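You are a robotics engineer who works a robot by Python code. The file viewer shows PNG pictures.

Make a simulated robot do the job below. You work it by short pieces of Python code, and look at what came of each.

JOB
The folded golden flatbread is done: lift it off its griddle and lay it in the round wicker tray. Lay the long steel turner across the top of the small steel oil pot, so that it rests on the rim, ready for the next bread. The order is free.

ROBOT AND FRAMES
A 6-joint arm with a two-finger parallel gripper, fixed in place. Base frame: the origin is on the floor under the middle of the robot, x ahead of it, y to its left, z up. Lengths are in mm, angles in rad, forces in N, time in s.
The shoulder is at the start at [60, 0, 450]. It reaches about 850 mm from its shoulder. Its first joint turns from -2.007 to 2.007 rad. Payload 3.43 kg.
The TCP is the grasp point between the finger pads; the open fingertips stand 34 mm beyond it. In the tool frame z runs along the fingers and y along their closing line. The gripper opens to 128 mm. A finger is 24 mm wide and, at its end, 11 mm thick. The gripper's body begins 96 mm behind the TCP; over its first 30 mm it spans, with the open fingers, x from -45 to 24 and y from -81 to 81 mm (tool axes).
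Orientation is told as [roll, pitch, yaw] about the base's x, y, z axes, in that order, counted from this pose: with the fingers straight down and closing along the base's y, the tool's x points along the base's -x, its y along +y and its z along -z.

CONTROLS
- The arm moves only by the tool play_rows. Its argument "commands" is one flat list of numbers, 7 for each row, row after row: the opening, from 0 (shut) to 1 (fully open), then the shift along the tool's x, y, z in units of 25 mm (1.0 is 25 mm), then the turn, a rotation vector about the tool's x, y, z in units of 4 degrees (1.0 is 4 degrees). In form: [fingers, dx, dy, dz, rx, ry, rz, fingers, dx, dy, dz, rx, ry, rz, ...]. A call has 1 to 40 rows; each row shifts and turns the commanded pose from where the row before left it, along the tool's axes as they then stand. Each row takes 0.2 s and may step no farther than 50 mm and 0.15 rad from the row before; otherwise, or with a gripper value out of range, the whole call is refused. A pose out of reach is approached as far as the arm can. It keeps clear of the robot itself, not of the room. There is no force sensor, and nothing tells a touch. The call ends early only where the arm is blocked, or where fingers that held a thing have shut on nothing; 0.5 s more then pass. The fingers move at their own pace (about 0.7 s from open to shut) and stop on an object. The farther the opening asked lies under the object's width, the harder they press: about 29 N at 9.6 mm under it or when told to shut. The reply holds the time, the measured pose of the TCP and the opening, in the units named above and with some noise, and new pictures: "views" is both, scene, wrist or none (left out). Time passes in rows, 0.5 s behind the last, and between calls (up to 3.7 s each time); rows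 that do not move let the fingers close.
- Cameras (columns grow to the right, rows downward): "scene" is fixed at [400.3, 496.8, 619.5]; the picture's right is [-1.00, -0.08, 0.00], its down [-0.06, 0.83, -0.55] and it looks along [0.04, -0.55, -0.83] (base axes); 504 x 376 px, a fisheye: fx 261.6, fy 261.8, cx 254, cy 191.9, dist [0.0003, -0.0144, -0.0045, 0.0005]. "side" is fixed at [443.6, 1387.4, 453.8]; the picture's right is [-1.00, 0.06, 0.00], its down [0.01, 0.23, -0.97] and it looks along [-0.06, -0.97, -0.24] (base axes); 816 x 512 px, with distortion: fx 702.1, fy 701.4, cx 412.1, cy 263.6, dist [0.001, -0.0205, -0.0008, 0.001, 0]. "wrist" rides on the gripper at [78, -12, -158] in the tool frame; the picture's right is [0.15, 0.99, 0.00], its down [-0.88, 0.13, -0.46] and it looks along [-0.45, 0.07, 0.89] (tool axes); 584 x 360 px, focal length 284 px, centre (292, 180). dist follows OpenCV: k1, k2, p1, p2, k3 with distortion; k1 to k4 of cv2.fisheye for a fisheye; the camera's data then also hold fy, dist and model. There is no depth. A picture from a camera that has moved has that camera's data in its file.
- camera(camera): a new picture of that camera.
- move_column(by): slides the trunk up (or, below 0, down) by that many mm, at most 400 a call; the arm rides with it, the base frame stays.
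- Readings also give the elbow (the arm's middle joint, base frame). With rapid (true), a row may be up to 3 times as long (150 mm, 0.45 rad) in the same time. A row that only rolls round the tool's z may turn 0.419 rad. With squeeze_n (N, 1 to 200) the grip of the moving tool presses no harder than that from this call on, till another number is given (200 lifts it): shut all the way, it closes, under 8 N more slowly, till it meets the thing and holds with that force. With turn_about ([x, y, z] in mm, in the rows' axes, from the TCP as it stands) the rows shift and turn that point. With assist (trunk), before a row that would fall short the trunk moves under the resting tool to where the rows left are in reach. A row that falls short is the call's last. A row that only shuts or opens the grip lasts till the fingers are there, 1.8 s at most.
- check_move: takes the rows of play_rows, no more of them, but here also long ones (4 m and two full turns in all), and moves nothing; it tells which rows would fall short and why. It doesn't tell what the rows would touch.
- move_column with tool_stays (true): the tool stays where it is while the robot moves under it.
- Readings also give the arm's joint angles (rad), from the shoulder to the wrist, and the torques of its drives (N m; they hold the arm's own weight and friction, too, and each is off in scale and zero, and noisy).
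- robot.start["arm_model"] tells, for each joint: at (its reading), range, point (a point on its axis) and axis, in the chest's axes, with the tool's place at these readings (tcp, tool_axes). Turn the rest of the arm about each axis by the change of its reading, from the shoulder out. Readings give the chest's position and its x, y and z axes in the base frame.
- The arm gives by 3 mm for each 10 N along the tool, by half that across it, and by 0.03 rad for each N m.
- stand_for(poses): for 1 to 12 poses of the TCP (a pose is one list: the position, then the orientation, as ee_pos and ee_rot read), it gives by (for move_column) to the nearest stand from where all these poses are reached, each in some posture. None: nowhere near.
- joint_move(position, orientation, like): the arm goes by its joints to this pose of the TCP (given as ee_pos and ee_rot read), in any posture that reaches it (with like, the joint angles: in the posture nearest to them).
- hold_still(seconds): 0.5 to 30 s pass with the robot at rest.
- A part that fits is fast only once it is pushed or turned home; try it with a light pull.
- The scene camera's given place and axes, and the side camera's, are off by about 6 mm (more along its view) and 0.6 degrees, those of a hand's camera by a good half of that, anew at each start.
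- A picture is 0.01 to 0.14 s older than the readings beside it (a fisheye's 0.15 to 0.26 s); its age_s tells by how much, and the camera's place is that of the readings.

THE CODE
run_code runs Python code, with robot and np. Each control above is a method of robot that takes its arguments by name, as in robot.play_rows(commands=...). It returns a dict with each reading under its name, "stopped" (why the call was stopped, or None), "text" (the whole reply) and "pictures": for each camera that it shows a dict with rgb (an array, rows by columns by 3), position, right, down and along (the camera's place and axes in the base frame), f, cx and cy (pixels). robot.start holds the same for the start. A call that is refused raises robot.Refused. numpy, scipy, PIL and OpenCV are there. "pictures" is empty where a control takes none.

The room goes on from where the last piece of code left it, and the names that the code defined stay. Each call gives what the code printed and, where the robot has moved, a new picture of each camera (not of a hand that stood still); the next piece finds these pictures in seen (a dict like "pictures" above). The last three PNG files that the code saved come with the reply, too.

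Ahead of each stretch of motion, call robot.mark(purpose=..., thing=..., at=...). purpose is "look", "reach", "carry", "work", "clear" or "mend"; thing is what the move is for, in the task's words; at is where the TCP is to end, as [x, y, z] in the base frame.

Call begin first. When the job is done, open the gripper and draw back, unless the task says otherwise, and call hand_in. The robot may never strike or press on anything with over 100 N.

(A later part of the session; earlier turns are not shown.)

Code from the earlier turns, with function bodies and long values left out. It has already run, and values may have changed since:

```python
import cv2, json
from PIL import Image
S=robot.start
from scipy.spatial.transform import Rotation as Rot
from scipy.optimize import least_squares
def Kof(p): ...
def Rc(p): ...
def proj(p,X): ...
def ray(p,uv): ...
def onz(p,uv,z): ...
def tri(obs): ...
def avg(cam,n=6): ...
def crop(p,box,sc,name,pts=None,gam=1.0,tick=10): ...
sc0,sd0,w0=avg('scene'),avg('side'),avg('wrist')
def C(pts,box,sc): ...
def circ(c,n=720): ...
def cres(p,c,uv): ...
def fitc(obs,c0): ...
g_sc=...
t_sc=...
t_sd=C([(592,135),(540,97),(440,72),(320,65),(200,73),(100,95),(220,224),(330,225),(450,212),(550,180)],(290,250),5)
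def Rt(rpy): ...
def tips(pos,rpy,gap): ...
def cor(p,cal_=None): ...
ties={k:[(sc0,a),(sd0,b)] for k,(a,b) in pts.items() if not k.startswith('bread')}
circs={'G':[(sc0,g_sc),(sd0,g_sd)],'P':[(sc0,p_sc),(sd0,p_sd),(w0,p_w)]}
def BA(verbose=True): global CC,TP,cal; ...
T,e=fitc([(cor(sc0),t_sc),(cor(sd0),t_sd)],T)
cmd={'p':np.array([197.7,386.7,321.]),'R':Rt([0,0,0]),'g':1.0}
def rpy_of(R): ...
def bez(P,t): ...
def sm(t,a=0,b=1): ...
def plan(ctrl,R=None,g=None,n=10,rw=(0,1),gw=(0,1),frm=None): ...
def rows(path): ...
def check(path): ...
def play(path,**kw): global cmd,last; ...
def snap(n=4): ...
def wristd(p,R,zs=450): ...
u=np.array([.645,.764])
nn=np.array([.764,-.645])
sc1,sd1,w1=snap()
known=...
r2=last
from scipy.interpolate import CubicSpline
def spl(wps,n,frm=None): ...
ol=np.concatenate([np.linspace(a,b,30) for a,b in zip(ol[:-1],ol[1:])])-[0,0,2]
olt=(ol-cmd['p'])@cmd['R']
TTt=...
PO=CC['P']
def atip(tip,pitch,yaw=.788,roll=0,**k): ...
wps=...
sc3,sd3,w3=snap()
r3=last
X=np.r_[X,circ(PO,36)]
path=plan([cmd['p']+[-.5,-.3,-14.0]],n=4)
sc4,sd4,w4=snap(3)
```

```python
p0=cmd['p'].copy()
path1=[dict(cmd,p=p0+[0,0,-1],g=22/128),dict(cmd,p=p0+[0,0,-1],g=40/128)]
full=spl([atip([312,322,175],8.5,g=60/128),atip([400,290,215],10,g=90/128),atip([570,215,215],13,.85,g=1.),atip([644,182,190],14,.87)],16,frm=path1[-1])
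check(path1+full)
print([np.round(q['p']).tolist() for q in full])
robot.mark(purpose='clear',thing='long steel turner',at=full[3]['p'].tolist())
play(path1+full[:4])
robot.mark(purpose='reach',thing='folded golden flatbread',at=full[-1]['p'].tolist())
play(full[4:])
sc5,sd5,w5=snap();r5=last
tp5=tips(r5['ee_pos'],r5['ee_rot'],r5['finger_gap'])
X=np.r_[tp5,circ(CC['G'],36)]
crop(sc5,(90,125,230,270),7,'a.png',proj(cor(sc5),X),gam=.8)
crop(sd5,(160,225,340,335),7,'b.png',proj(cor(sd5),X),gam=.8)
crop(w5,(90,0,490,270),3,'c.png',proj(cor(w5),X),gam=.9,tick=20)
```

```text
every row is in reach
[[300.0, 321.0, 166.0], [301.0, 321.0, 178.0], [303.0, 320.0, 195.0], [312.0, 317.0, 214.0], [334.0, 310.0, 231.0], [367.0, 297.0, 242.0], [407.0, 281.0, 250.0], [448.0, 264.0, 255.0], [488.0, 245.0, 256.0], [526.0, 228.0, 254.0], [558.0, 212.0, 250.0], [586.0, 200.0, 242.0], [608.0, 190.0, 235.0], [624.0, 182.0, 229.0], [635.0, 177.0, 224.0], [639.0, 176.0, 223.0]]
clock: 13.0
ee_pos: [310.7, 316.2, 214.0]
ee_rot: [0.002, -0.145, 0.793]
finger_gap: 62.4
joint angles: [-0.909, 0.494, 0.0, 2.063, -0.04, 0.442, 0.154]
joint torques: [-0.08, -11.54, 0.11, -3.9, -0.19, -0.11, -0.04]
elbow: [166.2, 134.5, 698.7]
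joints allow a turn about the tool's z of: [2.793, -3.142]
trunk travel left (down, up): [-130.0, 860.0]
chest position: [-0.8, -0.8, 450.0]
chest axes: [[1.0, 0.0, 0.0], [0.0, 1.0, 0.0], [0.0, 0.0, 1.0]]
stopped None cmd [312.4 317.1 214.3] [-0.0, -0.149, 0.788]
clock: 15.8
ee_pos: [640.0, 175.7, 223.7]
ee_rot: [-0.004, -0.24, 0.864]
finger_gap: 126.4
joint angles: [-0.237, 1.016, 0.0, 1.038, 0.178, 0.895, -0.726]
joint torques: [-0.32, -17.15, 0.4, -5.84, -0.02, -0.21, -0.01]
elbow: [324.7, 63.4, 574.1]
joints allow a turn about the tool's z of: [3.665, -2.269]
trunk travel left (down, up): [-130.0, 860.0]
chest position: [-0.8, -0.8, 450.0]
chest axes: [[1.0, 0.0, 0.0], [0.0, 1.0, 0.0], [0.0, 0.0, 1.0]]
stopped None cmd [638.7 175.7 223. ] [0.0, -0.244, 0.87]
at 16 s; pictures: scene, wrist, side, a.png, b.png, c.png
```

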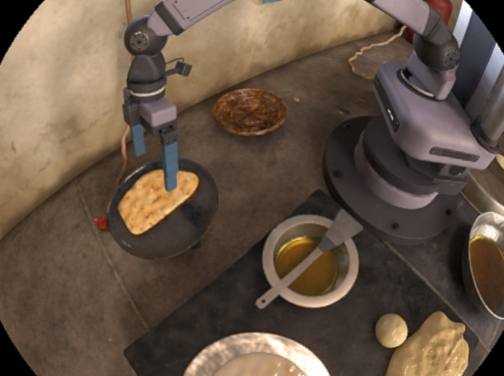

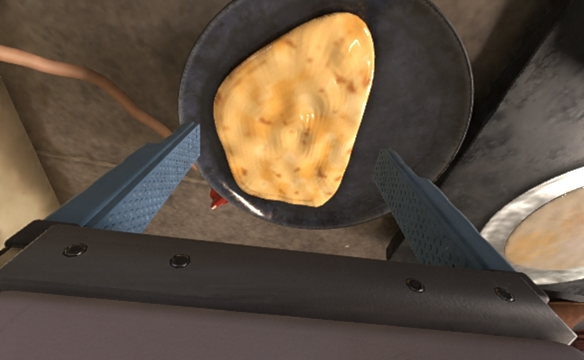

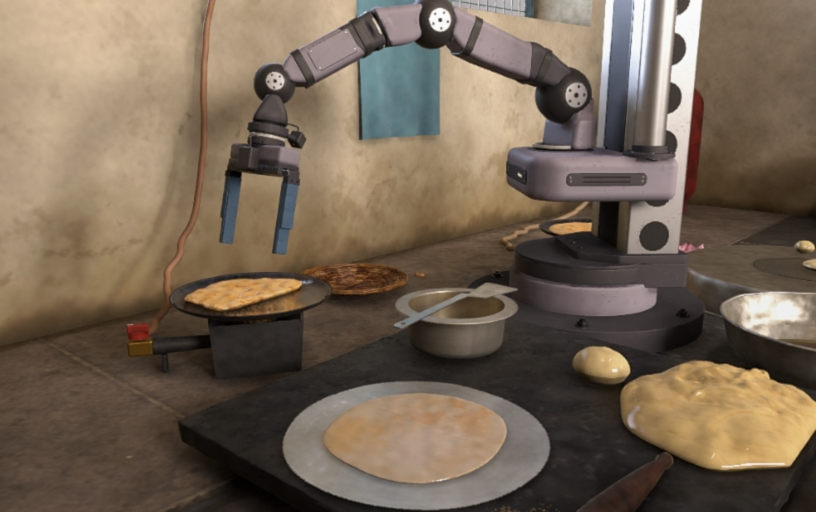

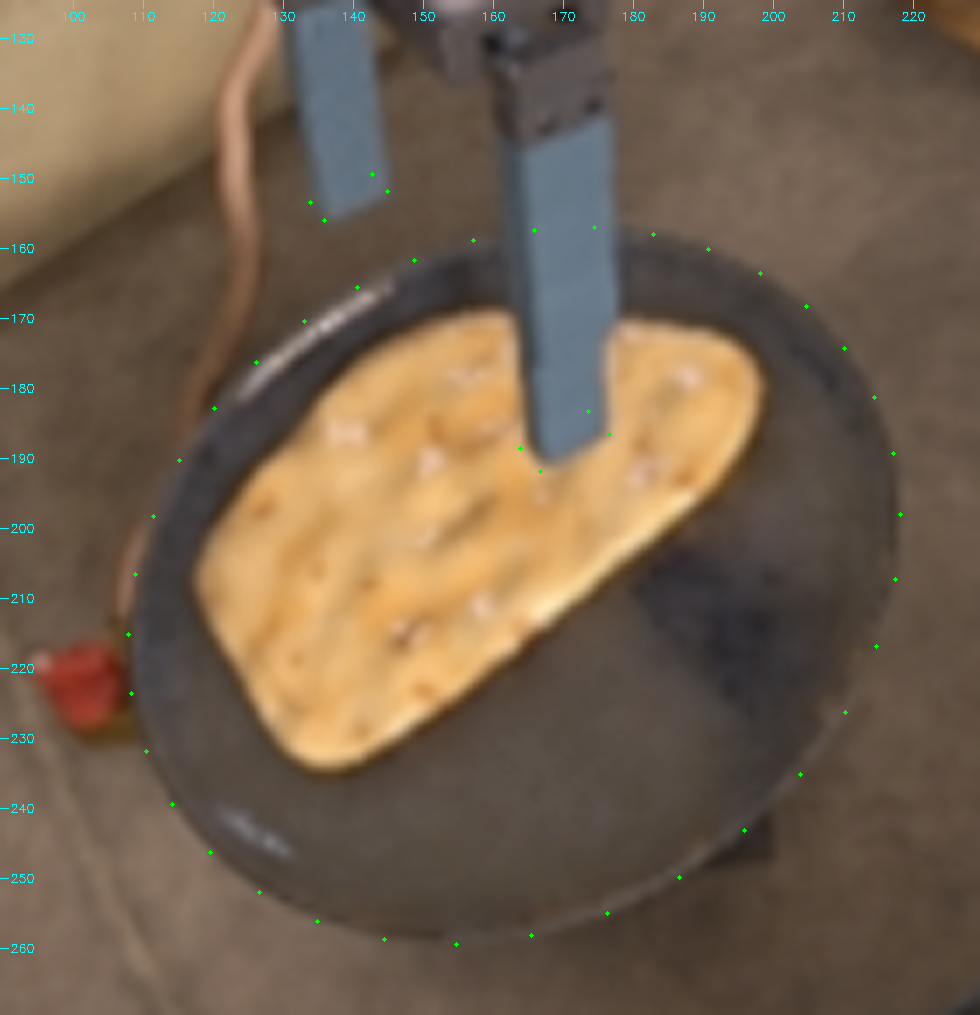

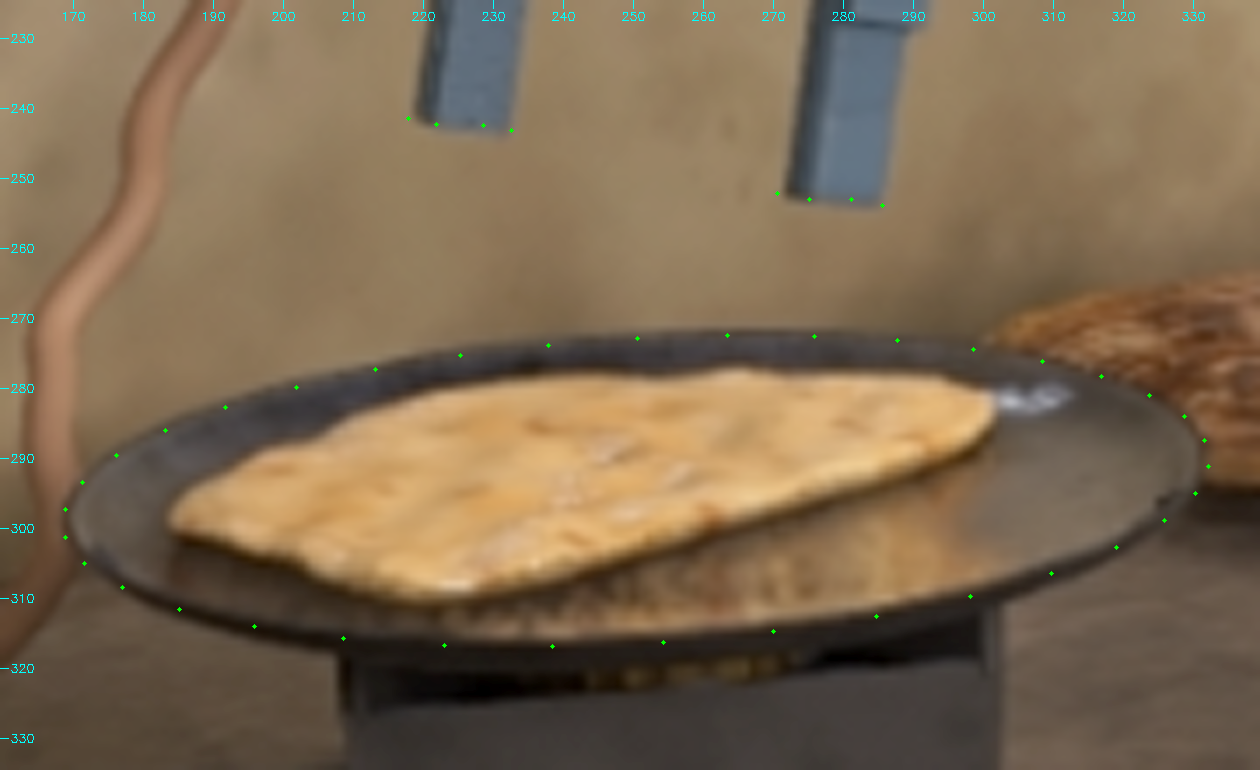

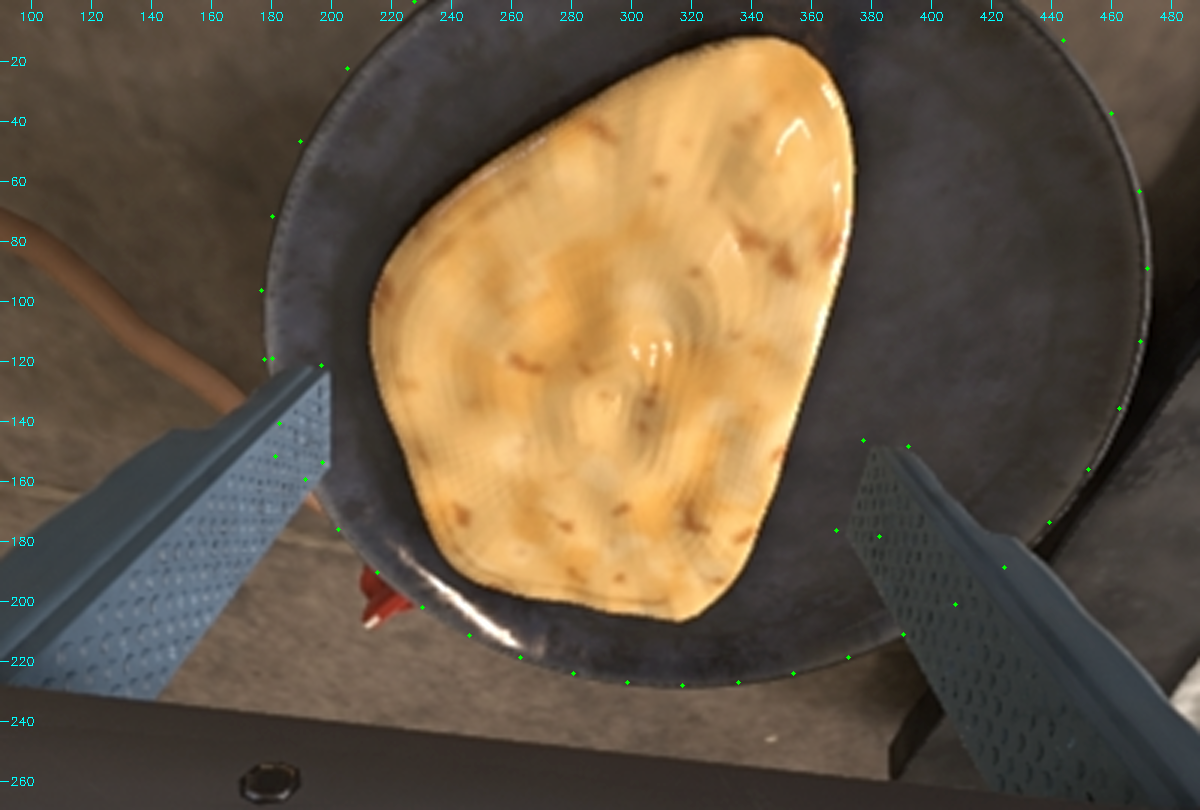

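```python
sc5,sd5,w5=snap(16)
print(robot.camera(camera='wrist').keys())
# nominal mount from the start pose
Mw=Rc(w0)@Rt([0,0,0])  # camera axes in tool frame (rows)
def tcp_of(w):
    R=Rc(w).T@Mw; return w['position']-R@np.array([78,-12,-158.]),R
print(tcp_of(w0)[0],tcp_of(w1)[0],tcp_of(w5)[0],np.round(rpy_of(tcp_of(w5)[1]),4).tolist())
Gc=CC['G'][:2].copy()
def UN(X):
    X=np.atleast_2d(X);return np.c_[(X[:,:2]-Gc)@u,(X[:,:2]-Gc)@nn,X[:,2]]
def XY(a,b,z): return np.r_[Gc+a*u+b*nn,z]
def ortho(p,z,half=150,s=3,c=(0,0)):
    g=np.arange(-half,half,1/s);A,Bb=np.meshgrid(g,g)
    X=np.c_[Gc+(Bb.ravel()[:,None]+c[0])*u+(-A.ravel()[:,None]+c[1])*nn,np.full(A.size,z)]
    q=proj(cor(p),X).astype(np.float32).reshape(len(g),len(g),2)
    return cv2.remap(p['rgb'],q[...,0],q[...,1],cv2.INTER_CUBIC)
def enh(im):
    f=im.astype(np.float32);return np.clip(f+1.5*(f-cv2.GaussianBlur(f,(0,0),12)),0,255).astype(np.uint8)
for nme,p in zip('abc',(sc0,sd5,w5)): Image.fromarray(enh(ortho(p,121))).save(nme+'.png')
```

```text
dict_keys(['stopped', 'text', 'taken', 'pictures'])
[197.7 385.8 321.3] [481.  443.7 137.6] [638.9 176.5 224.8] [-0.0029, -0.242, 0.8667]
at 16 s; pictures: a.png, b.png, c.png
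```

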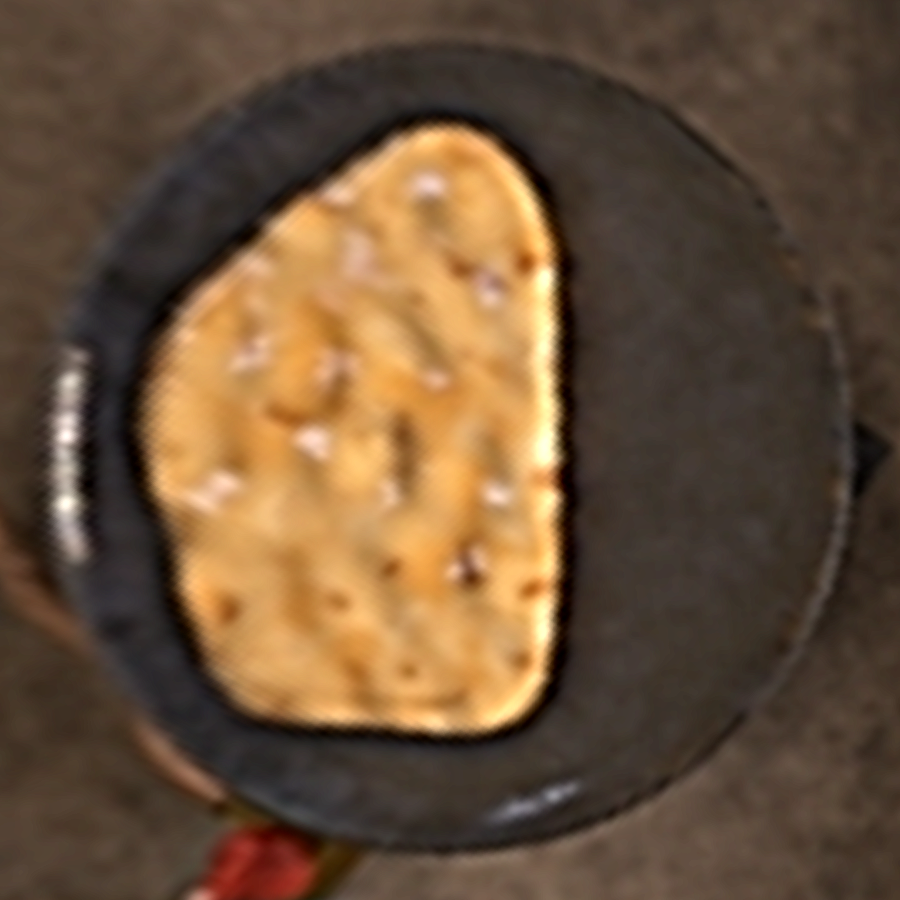

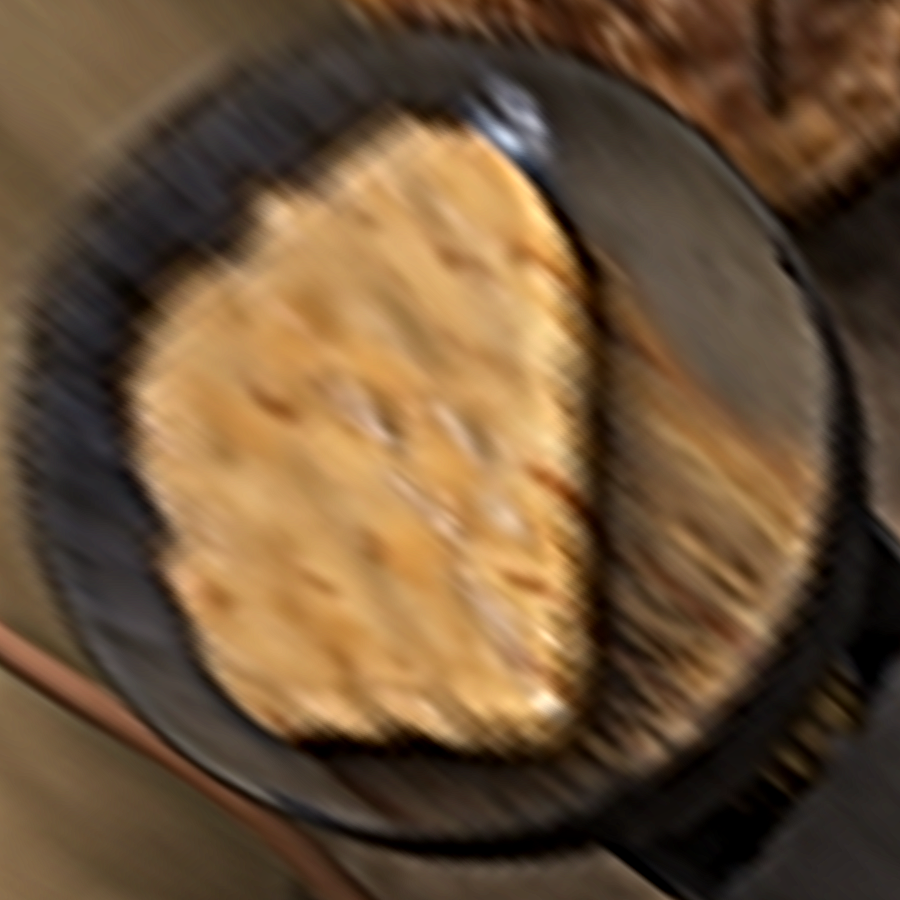

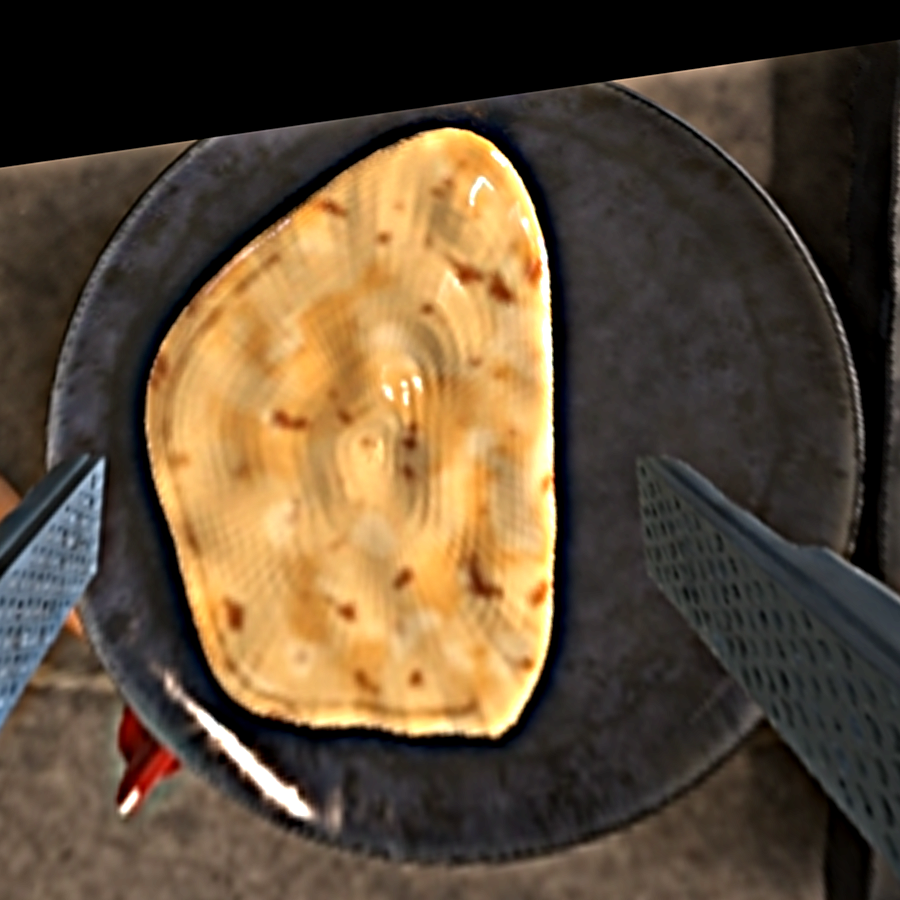

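```python
def o2p(p,xy,z=121):
    return proj(cor(p),XY(xy[1]/3-150,150-xy[0]/3,z))[0]
sp={'s1':[(227,608),(215,596),(234,613)],'s2':[(337,599),(318,582),(346,610)],'s3':[(392,567),(375,548),(403,578)],
's4':[(408,669),None,(416,678)],'s5':[(521,660),None,(526,663)],'s6':[(531,590),(527,580),(539,593)],'s7':[(285,415),(275,404),(290,421)],
's8':[(461,268),(455,258),(466,272)],'s9':[(526,262),(535,258),(534,268)],'s10':[(543,478),(545,476),(547,484)]}
for k,v in sp.items(): ties[k]=[(p,o2p(p,xy)) for p,xy in zip((sc0,sd5,w5),v) if xy]
R5=tcp_of(w5)[1]; p5=(tcp_of(w5)[0]*2+np.array(r5['ee_pos']))/3
tp5=tips(p5,rpy_of(R5),127)
known+=[(sd5,tp5[0],C([(438,127)],(160,225),7)[0]),(sd5,tp5[1],C([(511,133)],(160,225),7)[0]),(sd5,tp5[6],C([(810,200)],(160,225),7)[0]),(sd5,tp5[7],C([(884,207)],(160,225),7)[0]),
(sc5,tp5[0],C([(326,223)],(90,125),7)[0]),(sc5,tp5[1],C([(391,197)],(90,125),7)[0]),(sc5,tp5[6],C([(544,471)],(90,125),7)[0]),(sc5,tp5[7],C([(609,436)],(90,125),7)[0])]
# top edge of the rim only
circs['G']=[(sc0,g_sc),(sd0,C([(66,303),(150,232),(400,152),(750,120),(1000,138),(1150,190),(1200,248),(1140,308),(950,384),(600,432),(300,414),(135,366)],(160,255),7)),circs['G'][2],
 (w5,C([(420,3),(350,72),(302,145),(275,218),(264,300),(520,660),(620,685),(700,689),(800,675),(890,640),(1050,530),(1120,415),(1152,265),(1140,185),(1100,105),(1030,12)],(90,0),3))]
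BA()
for k in sp: print(k,UN(TP[k]))
crop(sd5,(200,280,310,325),11,'a.png',gam=.7)
crop(sd5,(165,275,245,325),14,'b.png',gam=.7)
crop(sd5,(110,265,340,385),5,'c.png',gam=.5)
```

```text
[[ 1.74  6.55 11.62  0.1   0.65  0.06]
 [-0.96  2.75  1.71 -0.04 -0.13  0.11]
 [ 2.42  3.04  3.56  0.06 -0.08 -0.11]] rms 0.5191468083020371
hole [578.7 541.5  58.2] [0.7 0.9 0.9] [[-0.0, -0.1], [0.1, 0.1], [-0.1, 0.2]]
tipA [421.6 336.5  57.5] [0.8 1.7 1.3] [[0.2, 0.0], [-0.1, -0.0]]
tipB [374.4 383.8  57.2] [0.8 1.5 1.3] [[0.1, 0.0], [-0.1, 0.0]]
bendA [463.2 402.6  57.6] [0.7 0.8 1. ] [[-0.3, -1.0], [-0.2, 0.1], [0.7, -0.0]]
bendB [439.9 426.2  56.6] [0.9 1.  1. ] [[0.5, -0.4], [1.1, 0.1], [-0.8, 0.9]]
neckA [481.3 432.8  68.2] [0.6 0.7 0.9] [[-0.1, 0.2], [-0.2, -0.1], [0.2, -0.3]]
neckB [469.5 445.   67.1] [0.6 0.7 0.9] [[-0.4, -0.1], [-0.1, -0.0], [0.4, -0.2]]
endA [594.6 545.   57. ] [0.8 1.  0.9] [[0.3, -0.3], [-0.3, -0.1], [0.6, -0.0]]
endB [582.  559.   57.2] [0.8 1.  0.9] [[0.0, 0.2], [0.2, 0.1], [-0.5, 0.1]]
boardcorner [681.3 566.6  54.1] [1.  1.5 1.2] [[-0.5, -0.0], [0.2, 0.1]]
crumb [ 312.2 -333.7    6.4] [1.8 9.4 4. ] [[0.1, 0.0], [-0.1, 0.0]]
corner2 [268.6 109.8  54.4] [1.3 3.  4.2] [[-0.0, -0.1], [0.1, -0.0]]
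s1 [728.8 218.4 123.7] [0.9 1.  1. ] [[0.1, 0.1], [0.2, 0.1], [-0.3, 0.3]]
s2 [698.9 240.5 124.8] [0.8 1.  0.9] [[-0.2, 0.1], [0.2, 0.0], [-0.2, 0.0]]
s3 [677.5 244.3 125. ] [0.8 1.  0.9] [[-0.0, 0.2], [0.1, -0.1], [-0.1, -0.1]]
s4 [695.6 272.8 124.4] [1.2 1.1 1.7] [[0.0, 0.0], [-0.0, 0.0]]
s5 [665.6 294.  122.7] [1.1 1.2 1.6] [[0.2, 0.0], [-0.1, 0.1]]
s6 [647.3 278.6 123. ] [0.7 1.  0.9] [[0.4, 0.1], [-0.0, -0.1], [-0.2, 0.2]]
s7 [673.2 181.6 123.6] [0.8 0.9 1. ] [[-0.0, -0.0], [-0.0, -0.0], [0.1, -0.0]]
s8 [596.9 181.5 123.2] [0.7 0.8 1. ] [[0.1, -0.0], [-0.2, 0.0], [0.1, -0.0]]
s9 [578.6 195.  122.7] [0.8 0.9 1.1] [[0.3, 0.5], [-1.1, -0.3], [0.2, -0.3]]
s10 [621.4 252.8 122.4] [0.7 1.  1. ] [[0.0, 0.2], [-0.3, -0.2], [0.2, -0.4]]
{'G': array([639.4, 224.8, 124.1, 134.8]), 'P': array([304. , 324.7, 126.1,  97.1])}
[[-0.1, 0.4], [0.2, 0.2], [0.1, -0.4], [-0.0, -0.0], [-0.1, -0.0], [0.5, -0.2], [-0.8, 0.1], [-0.1, -0.0], [0.9, 0.4], [1.5, -0.2], [-0.6, 0.2], [-0.8, -0.1], [-0.1, 0.1], [0.3, 0.1], [-0.2, 0.2], [-0.2, -0.0], [-0.1, -0.2], [0.1, -0.0], [0.5, -0.0], [0.4, -0.1], [-0.1, -0.3], [-0.4, -0.6], [-0.2, 0.2], [0.5, -0.1]]
s1 [[ 52.6  72.2 123.7]]
s2 [[ 50.2  35.1 124.8]]
s3 [[ 39.3  16.3 125. ]]
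s4 [[ 72.8  11.7 124.4]]
s5 [[ 69.6 -24.9 122.7]]
s6 [[ 46. -29. 123.]]
s7 [[-11.4  53.4 123.6]]
s8 [[-60.6  -4.9 123.2]]
s9 [[-62.1 -27.5 122.7]]
s10 [[  9.6 -32.1 122.4]]
at 16 s; pictures: a.png, b.png, c.png
```

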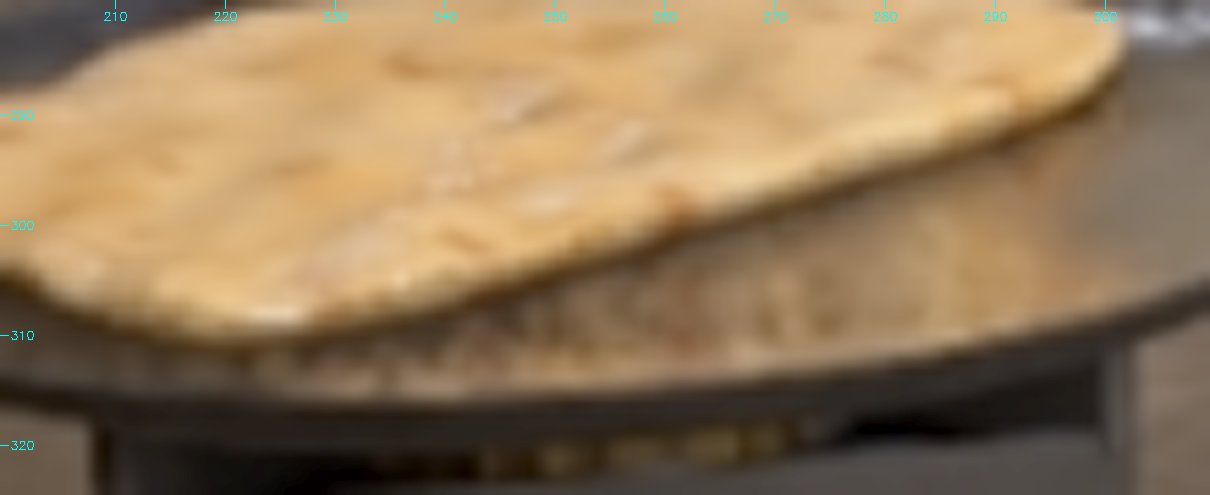

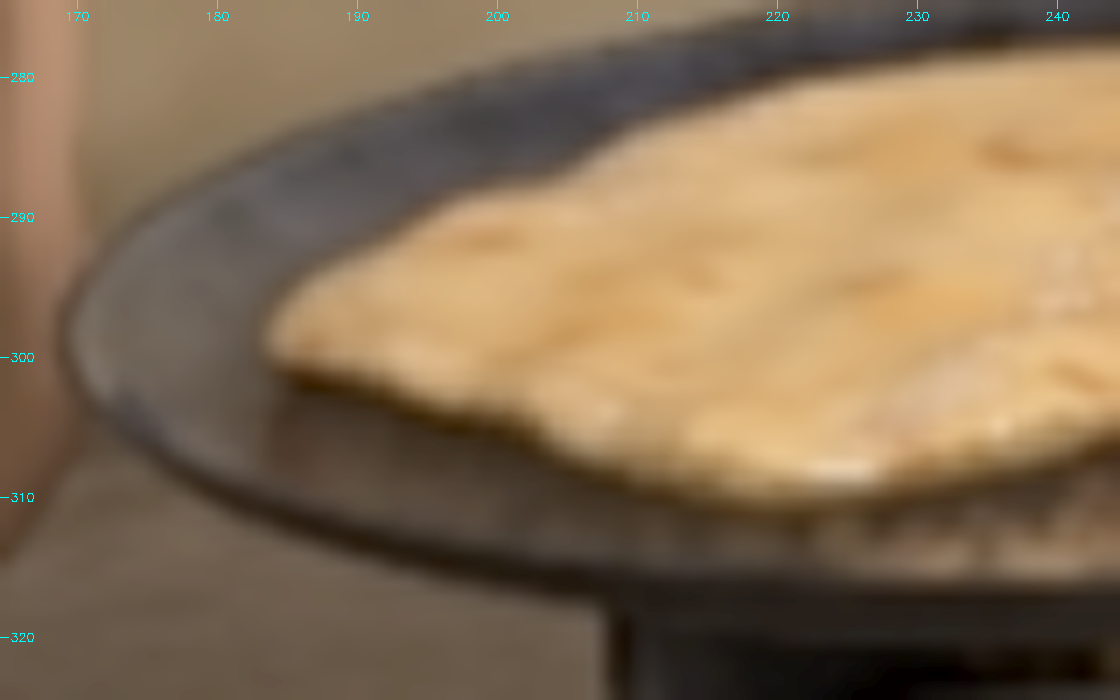

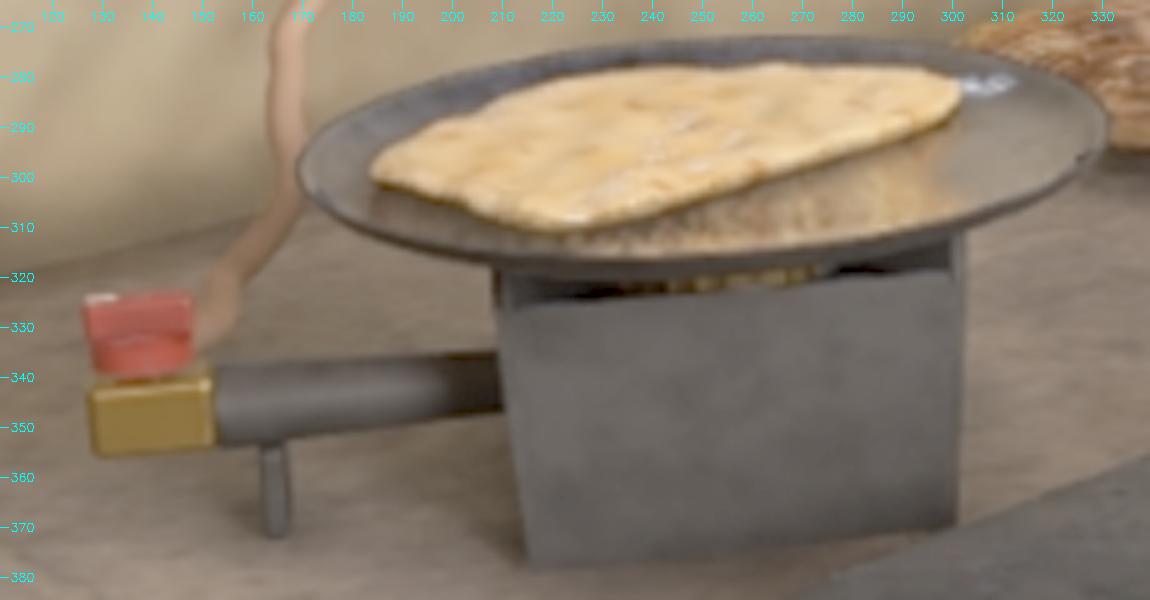

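```python
Gc=CC['G'][:2].copy()
def hp(im,m,s1=2,s2=9):
    g=np.log(im.astype(np.float32).mean(2)+5);m=m.astype(np.float32)
    bl=lambda s:cv2.GaussianBlur(g*m,(0,0),s)/(cv2.GaussianBlur(m,(0,0),s)+1e-6)
    return (bl(s1)-bl(s2))*m
g=np.arange(-150,150,1.);A_,U_=np.meshgrid(g,g);N_=-A_;RR=np.hypot(U_,N_)
ims=[]
for p in (w5,w1,sc0):
    o=ortho(p,116,s=1);m=(RR<126)&(N_<-45)&(o.sum(2)>30);m=cv2.erode(m.astype(np.uint8),np.ones((5,5)))>0
    ims.append(np.clip(128+2500*hp(o,m,1.5,8),0,255))
Image.fromarray(cv2.resize(np.hstack([i[:,170:] for i in ims]).astype(np.uint8),None,fx=3,fy=3,interpolation=cv2.INTER_CUBIC)).save('a.png')
def sweep(pa,pb,mask,zs=np.arange(96,130,2.),bins=((45,70),(70,90),(90,105),(105,120))):
    out=[]
    for z in zs:
        a,b=ortho(pa,z,s=1),ortho(pb,z,s=1)
        m=cv2.erode((mask&(a.sum(2)>30)&(b.sum(2)>30)).astype(np.uint8),np.ones((5,5)))>0
        a,b=hp(a,m,1.3,6),hp(b,m,1.3,6)
        out.append([np.corrcoef(a[k],b[k])[0,1] if k.sum()>50 else 0 for k in [m&(RR>r0)&(RR<r1) for r0,r1 in bins]])
        print(z,np.round(out[-1],2).tolist())
mk=(RR<123)&(N_<-45)&(U_<-5)
sweep(w5,w1,mk);sweep(w5,sc0,mk)
```

```text
96.0 [0, 0, 0, 0]
98.0 [0, 0, 0, 0]
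100.0 [0, 0, 0, 0]
102.0 [0, 0, 0, 0]
104.0 [0, 0, 0, 0]
106.0 [0, 0, 0, 0]
108.0 [0, 0, 0, 0]
110.0 [0, 0, 0, 0]
112.0 [0, 0, 0, 0]
114.0 [0, 0, 0, 0]
116.0 [0, 0, 0, 0]
118.0 [0, 0, 0, 0]
120.0 [0, 0, 0, 0]
122.0 [0, 0, 0, 0]
124.0 [0, 0, 0, 0]
126.0 [0, 0, 0, 0]
128.0 [0, 0, 0, 0]
96.0 [-0.51, -0.11, -0.11, -0.21]
98.0 [-0.32, -0.12, -0.03, -0.13]
100.0 [-0.02, -0.05, 0.03, -0.01]
102.0 [0.25, 0.0, 0.04, 0.09]
104.0 [0.23, -0.01, -0.03, 0.18]
106.0 [-0.0, -0.05, -0.11, 0.26]
108.0 [-0.16, 0.0, -0.05, 0.35]
110.0 [0.06, 0.26, 0.26, 0.5]
112.0 [0.49, 0.66, 0.69, 0.71]
114.0 [0.69, 0.89, 0.93, 0.86]
116.0 [0.41, 0.75, 0.71, 0.79]
118.0 [0.01, 0.39, 0.23, 0.54]
120.0 [-0.2, 0.12, -0.14, 0.3]
122.0 [-0.16, 0.07, -0.23, 0.18]
124.0 [-0.11, 0.14, -0.16, 0.15]
126.0 [-0.18, 0.13, -0.13, 0.14]
128.0 [-0.33, 0.02, -0.18, 0.09]
at 16 s; pictures: a.png
```

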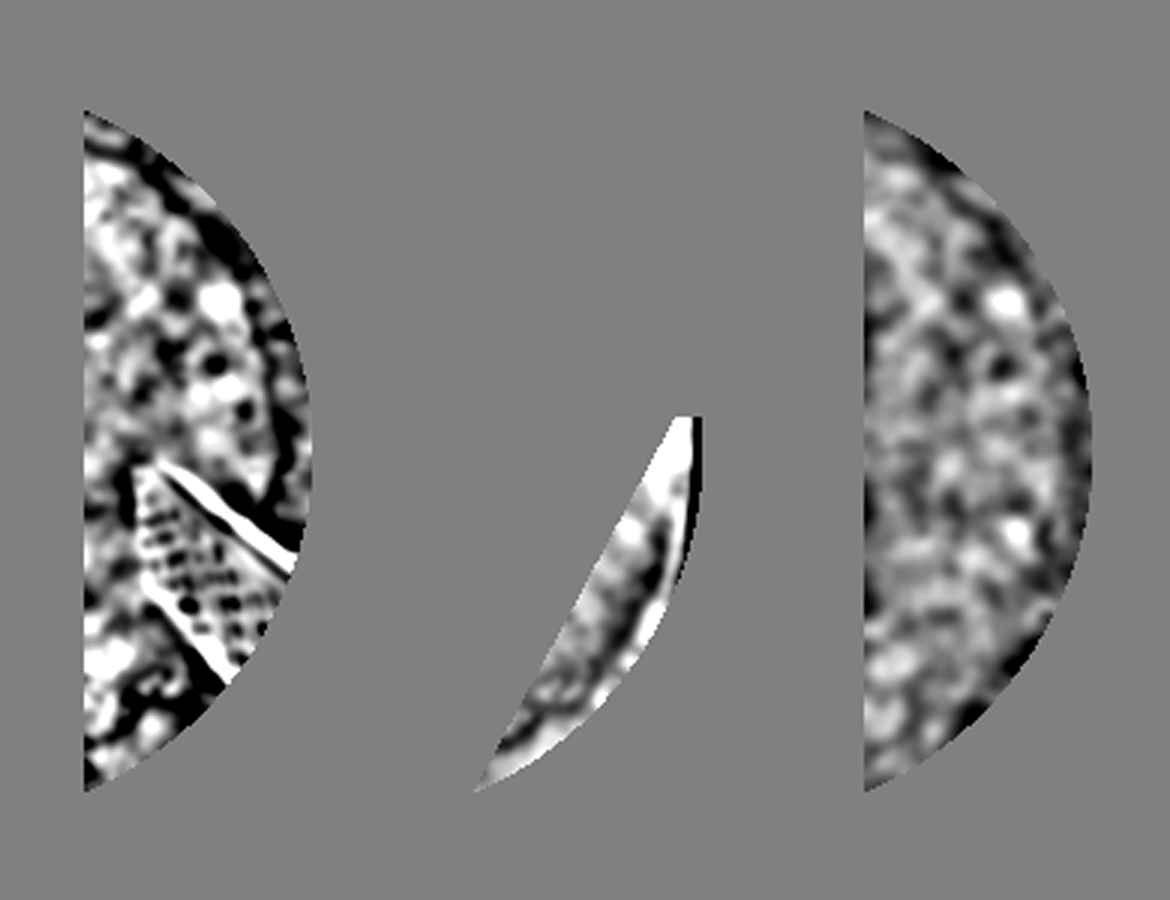

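```python
AM=S['arm_model'];JI=[0,1,3,4,5,6]
def fk(q,zs=450):
    R=np.eye(3);t=np.zeros(3);Pj=[]
    for j,a in zip(JI,q):
        ax=np.array(AM['axis'][j]);pt=np.array(AM['point'][j]);Pj.append(R@pt+t)
        Rj=Rot.from_rotvec(ax/np.linalg.norm(ax)*(a-AM['at'][j])).as_matrix()
        t=t+R@(pt-Rj@pt);R=R@Rj
    o=np.array([-.8,-.8,zs])
    return R@np.array(AM['tcp'])+t+o,R@np.array(AM['tool_axes']).T,np.array(Pj)+o
def ik(p,R,q0,zs=450):
    def f(q):
        a,b,_=fk(q,zs);return np.r_[a-p,200*Rot.from_matrix(b@R.T).as_rotvec()]
    r=least_squares(f,q0);return r.x,np.abs(r.fun).max()
def qnow(): return np.array(last['joint angles'])[JI]
def trace(path,q=None,step=1):
    q=qnow() if q is None else q
    for i,c in enumerate(path):
        q,e=ik(c['p'],c['R'],q)
        if i%step==0 or i==len(path)-1: print(i,'tip',UN(c['p']+34*c['R'][:,2])[0].round(),'q',np.round(q,2).tolist(),'wr',fk(q)[2][4].round(),'el',fk(q)[2][2].round(),round(e,1))
    return q
o=ortho(w5,119,s=1).astype(int);m=((o[...,0]>150)&(o[...,0]-o[...,2]>50)&(RR<120)).astype(np.uint8)
cn=max(cv2.findContours(m,cv2.RETR_EXTERNAL,cv2.CHAIN_APPROX_NONE)[0],key=cv2.contourArea);M=cv2.moments(cn)
BO=np.c_[cn[:,0,1]-150,150-cn[:,0,0]].astype(float);BC=np.array([M['m01']/M['m00']-150,150-M['m10']/M['m00']])
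print('centre',BC,M['m00'],cv2.minEnclosingCircle(BO.astype(np.float32)));print(BO[::14].tolist())
sweep(w5,sc0,(RR<132)&(N_<-45)&(U_<-5),np.arange(112,124,1.),((100,108),(108,114),(114,120),(120,125),(125,130)))
T,e=fitc([(cor(sc0),t_sc),(cor(sd0),t_sd)],T);print('tray',T,e)
print('wall',onz(cor(sc0),[(0,238),(80,173),(200,101),(300,60)],0))
yawu=np.arctan2(u[1],u[0])
def pushpose(a,b,z,pitch=37,**k):
    R=Rt([0,-np.radians(pitch),yawu]);return dict(p=XY(a,b,z)-R@[12,0,34],R=R,**k)
def side(tip,bear,al,sgn=1,roll=0,**k):
    b,a=np.radians([bear,al]);z=np.array([np.cos(b)*np.cos(a),np.sin(b)*np.cos(a),-np.sin(a)]);x=sgn*np.array([np.sin(b),-np.cos(b),0])
    R=np.c_[x,np.cross(z,x),z]@Rot.from_rotvec([0,0,np.radians(roll)]).as_matrix();return dict(p=np.array(tip)-34*z,R=R,**k)
pa=spl([pushpose(60,27,172,30,g=60/128),pushpose(101,25,135,38,g=36/128)],10);q=trace(pa,step=3);print(wristd(**pushpose(101,25,117,38)))
pe=pushpose(24,25,117,38,g=36/128)
for sgn in(1,-1):
    pb=spl([pushpose(0,22,175,45),side(XY(-205,5,140),40,4,sgn)],16,frm=pe);print(sgn);q2=trace(pb,q,4)
    for bear in (25,10,0,-10):
        d=np.array([np.cos(np.radians(bear)),np.sin(np.radians(bear))])
        trace(spl([side(np.r_[T[:2]-70*d,57],bear,15,sgn)],6,frm=pb[-1])[1:],q2,10)
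```

```text
centre [ 1.1 26.4] 22154.5 ((-3.4873149394989014, 15.715644836425781), 105.37364196777344)
[[-107.0, 5.0], [-101.0, 19.0], [-93.0, 33.0], [-83.0, 47.0], [-72.0, 61.0], [-61.0, 74.0], [-48.0, 85.0], [-37.0, 95.0], [-23.0, 98.0], [-10.0, 102.0], [4.0, 101.0], [18.0, 97.0], [32.0, 92.0], [46.0, 89.0], [60.0, 85.0], [74.0, 80.0], [87.0, 69.0], [91.0, 55.0], [94.0, 41.0], [94.0, 27.0], [97.0, 13.0], [96.0, -1.0], [97.0, -15.0], [85.0, -26.0], [71.0, -32.0], [57.0, -34.0], [43.0, -34.0], [29.0, -35.0], [15.0, -35.0], [1.0, -34.0], [-13.0, -34.0], [-27.0, -34.0], [-40.0, -31.0], [-52.0, -33.0], [-66.0, -32.0], [-80.0, -28.0], [-94.0, -21.0], [-105.0, -8.0]]
112.0 [0.71, 0.67, 0.49, 0.24, -0.05]
113.0 [0.85, 0.8, 0.61, 0.28, -0.02]
114.0 [0.9, 0.86, 0.7, 0.36, 0.02]
115.0 [0.87, 0.85, 0.74, 0.44, 0.07]
116.0 [0.75, 0.75, 0.71, 0.51, 0.13]
117.0 [0.59, 0.58, 0.62, 0.56, 0.18]
118.0 [0.4, 0.4, 0.49, 0.59, 0.22]
119.0 [0.23, 0.22, 0.36, 0.55, 0.25]
120.0 [0.08, 0.09, 0.23, 0.48, 0.28]
121.0 [-0.03, -0.0, 0.14, 0.41, 0.29]
122.0 [-0.09, -0.01, 0.11, 0.35, 0.27]
123.0 [-0.11, 0.01, 0.09, 0.28, 0.25]
tray [ 481.4 -232.1   26.9  135.9] 0.8471248848965381
wall [[1380.1  382.4    0. ]
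 [1055.    67.3    0. ]
 [ 682.2 -305.8    0. ]
 [ 279.5 -680.7    0. ]]
0 tip [-25.  31. 190.] q [-0.24, 1.02, 1.03, 0.19, 0.89, -0.74] wr [600. 130. 466.] el [323.  63. 575.] 0.0
3 tip [ 31.  29. 189.] q [-0.26, 1.1, 0.93, 0.33, 0.8, -0.8] wr [608. 144. 450.] el [331.  71. 553.] 0.0
6 tip [ 89.  26. 165.] q [-0.27, 1.25, 0.8, 0.53, 0.66, -0.95] wr [615. 156. 402.] el [341.  78. 511.] 0.0
9 tip [110.  25. 142.] q [-0.28, 1.35, 0.73, 0.66, 0.6, -1.05] wr [617. 159. 367.] el [345.  81. 482.] 0.0
587.5306276626127
1
0 tip [ 32.  25. 128.] q [-0.19, 1.12, 1.27, 1.13, 0.45, -1.65] wr [565.  98. 352.] el [336.  53. 549.] 0.0
4 tip [ -1.  21. 196.] q [-0.12, 0.89, 1.61, 1.61, 0.51, -2.21] wr [519.  53. 390.] el [310.  29. 611.] 0.0
8 tip [-84.  18. 208.] q [0.02, 0.81, 2.1, 2.34, 0.9, -3.57] wr [403.  -8. 344.] el [298.  -6. 630.] 0.0
12 tip [-176.    9.  159.] q [0.33, 1.25, 2.1, 2.17, 1.52, -4.66] wr [310. -87. 206.] el [336. -96. 510.] 0.0
15 tip [-205.    5.  140.] q [0.46, 1.41, 1.97, 1.98, 1.6, -4.93] wr [ 293. -118.  160.] el [ 326. -134.  463.] 0.0
0 tip [-285.   41.  118.] q [0.75, 1.43, 1.91, 1.78, 1.49, -4.91] wr [ 259. -186.  152.] el [ 278. -205.  456.] 0.0
4 tip [-514.  145.   57.] q [1.29, 1.55, 1.39, 1.37, 1.35, -4.51] wr [ 168. -378.  131.] el [ 142. -287.  421.] 0.0
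0 tip [-282.   38.  118.] q [0.72, 1.44, 1.98, 1.88, 1.53, -4.97] wr [ 247. -166.  152.] el [ 284. -198.  453.] 0.0
4 tip [-505.  129.   57.] q [1.3, 1.5, 1.74, 1.7, 1.32, -4.82] wr [ 141. -292.  131.] el [ 140. -288.  436.] 0.0
0 tip [-279.   36.  118.] q [0.69, 1.45, 2.01, 1.95, 1.57, -5.0] wr [ 241. -152.  152.] el [ 289. -192.  451.] 0.0
4 tip [-496.  121.   57.] q [1.25, 1.52, 1.92, 1.95, 1.41, -5.0] wr [ 136. -232.  131.] el [ 153. -284.  431.] 0.0
0 tip [-276.   34.  119.] q [0.66, 1.46, 2.05, 2.02, 1.61, -5.03] wr [ 236. -137.  152.] el [ 296. -184.  448.] 0.0
4 tip [-486.  113.   57.] q [1.12, 1.57, 2.05, 2.24, 1.6, -5.09] wr [ 141. -172.  131.] el [ 188. -269.  416.] 0.0
-1
0 tip [ 32.  25. 129.] q [-0.19, 1.12, 1.27, 1.14, 0.44, -1.66] wr [564.  98. 352.] el [336.  53. 549.] 0.0
4 tip [ -2.  21. 198.] q [-0.11, 0.89, 1.61, 1.59, 0.54, -2.15] wr [520.  48. 390.] el [310.  26. 611.] 0.0
8 tip [-85.  10. 212.] q [0.14, 0.9, 1.92, 1.91, 1.01, -2.21] wr [438. -54. 331.] el [311. -36. 608.] 0.0
12 tip [-176.    5.  160.] q [0.39, 1.27, 1.99, 1.98, 1.48, -1.92] wr [ 330. -113.  199.] el [ 331. -113.  504.] 0.0
15 tip [-205.    5.  140.] q [0.46, 1.41, 1.97, 1.98, 1.6, -1.79] wr [ 293. -118.  160.] el [ 326. -134.  463.] 0.0
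0 tip [-285.   41.  118.] q [0.75, 1.43, 1.91, 1.78, 1.49, -1.76] wr [ 259. -186.  152.] el [ 278. -205.  456.] 0.0
4 tip [-514.  145.   57.] q [1.29, 1.55, 1.39, 1.37, 1.35, -1.37] wr [ 168. -378.  131.] el [ 142. -287.  421.] 0.0
0 tip [-282.   38.  118.] q [0.72, 1.44, 1.98, 1.88, 1.53, -1.83] wr [ 247. -166.  152.] el [ 284. -198.  453.] 0.0
4 tip [-505.  129.   57.] q [1.3, 1.5, 1.74, 1.7, 1.32, -1.68] wr [ 141. -292.  131.] el [ 140. -288.  436.] 0.0
0 tip [-279.   36.  118.] q [0.69, 1.45, 2.01, 1.95, 1.57, -1.86] wr [ 241. -152.  152.] el [ 289. -192.  451.] 0.0
4 tip [-496.  121.   57.] q [1.25, 1.52, 1.92, 1.95, 1.41, -1.85] wr [ 136. -232.  131.] el [ 153. -284.  431.] 0.0
0 tip [-276.   34.  119.] q [0.66, 1.46, 2.05, 2.02, 1.61, -1.88] wr [ 236. -137.  152.] el [ 296. -184.  448.] 0.0
4 tip [-486.  113.   57.] q [1.12, 1.57, 2.05, 2.24, 1.6, -1.95] wr [ 141. -172.  131.] el [ 188. -269.  416.] 0.0
at 16 s; pictures: none, as the robot has not moved
```

```python
pa=spl([pushpose(62,26,172,30,g=64/128),pushpose(101,24,138,37.5,g=34/128),pushpose(103,24,118,38.5)],13)
trace(pa);check(pa)
robot.mark(purpose='reach',thing='folded golden flatbread',at=pa[-1]['p'].tolist())
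play(pa)
sc6,sd6,w6=snap(8);r6=last
def now(w,r):
    p,R=tcp_of(w);return (p+np.array(r['ee_pos']))/2,R
p6,R6=now(w6,r6);tp6=tips(p6,rpy_of(R6),r6['finger_gap']);print(UN(tp6))
crop(sc6,(90,145,230,270),7,'a.png',proj(cor(sc6),tp6),gam=.8)
crop(sd6,(160,245,340,335),7,'b.png',proj(cor(sd6),tp6),gam=.8)
crop(w6,(140,0,440,270),3,'c.png',proj(cor(w6),tp6),gam=.9,tick=20)
```

```text
0 tip [-26.  31. 190.] q [-0.24, 1.02, 1.03, 0.19, 0.89, -0.74] wr [600. 130. 466.] el [323.  63. 575.] 0.0
1 tip [-17.  31. 190.] q [-0.24, 1.03, 1.01, 0.21, 0.88, -0.75] wr [601. 132. 464.] el [324.  64. 572.] 0.0
2 tip [ -3.  30. 190.] q [-0.25, 1.05, 0.99, 0.24, 0.86, -0.76] wr [603. 136. 461.] el [326.  66. 567.] 0.0
3 tip [ 14.  29. 189.] q [-0.25, 1.08, 0.96, 0.28, 0.83, -0.78] wr [606. 140. 456.] el [328.  69. 560.] 0.0
4 tip [ 34.  28. 187.] q [-0.26, 1.11, 0.92, 0.33, 0.8, -0.8] wr [609. 145. 449.] el [331.  71. 551.] 0.0
5 tip [ 54.  27. 184.] q [-0.27, 1.15, 0.88, 0.38, 0.76, -0.84] wr [612. 150. 438.] el [334.  74. 540.] 0.0
6 tip [ 74.  26. 177.] q [-0.27, 1.2, 0.83, 0.45, 0.71, -0.88] wr [614. 155. 423.] el [338.  77. 526.] 0.0
7 tip [ 91.  25. 168.] q [-0.28, 1.25, 0.79, 0.52, 0.67, -0.93] wr [616. 158. 406.] el [341.  80. 511.] 0.0
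8 tip [104.  24. 157.] q [-0.28, 1.3, 0.75, 0.58, 0.63, -0.98] wr [617. 161. 387.] el [343.  81. 496.] 0.0
9 tip [111.  24. 145.] q [-0.28, 1.34, 0.72, 0.63, 0.61, -1.03] wr [617. 161. 371.] el [345.  82. 483.] 0.0
10 tip [112.  24. 135.] q [-0.28, 1.37, 0.71, 0.66, 0.59, -1.06] wr [616. 161. 359.] el [345.  82. 475.] 0.0
11 tip [112.  24. 128.] q [-0.28, 1.39, 0.7, 0.68, 0.58, -1.07] wr [616. 160. 351.] el [346.  82. 470.] 0.0
12 tip [112.  24. 125.] q [-0.28, 1.39, 0.69, 0.68, 0.58, -1.08] wr [616. 160. 349.] el [346.  82. 468.] 0.0
every row is in reach
clock: 18.6
ee_pos: [714.9, 279.0, 151.8]
ee_rot: [0.0, -0.67, 0.87]
finger_gap: 34.4
joint angles: [-0.281, 1.384, 0.0, 0.714, 0.691, 0.572, -1.089]
joint torques: [0.12, -19.09, 0.38, -5.97, 0.35, -0.49, -0.11]
elbow: [343.8, 80.2, 472.1]
joints allow a turn about the tool's z of: [4.014, -1.92]
trunk travel left (down, up): [-130.0, 860.0]
chest position: [-0.8, -0.8, 450.0]
chest axes: [[1.0, 0.0, 0.0], [0.0, 1.0, 0.0], [0.0, 0.0, 1.0]]
stopped None cmd [716.5 279.  152.1] [-0.0, -0.672, 0.87]
[[121.5  40.5 132.9]
 [102.6  40.5 118.1]
 [121.5  51.5 132.9]
 [102.6  51.5 118.1]
 [121.5   6.1 132.9]
 [102.7   6.1 118. ]
 [121.5  -4.9 132.9]
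 [102.7  -4.9 118. ]]
at 19 s; pictures: scene, wrist, side, a.png, b.png, c.png
```

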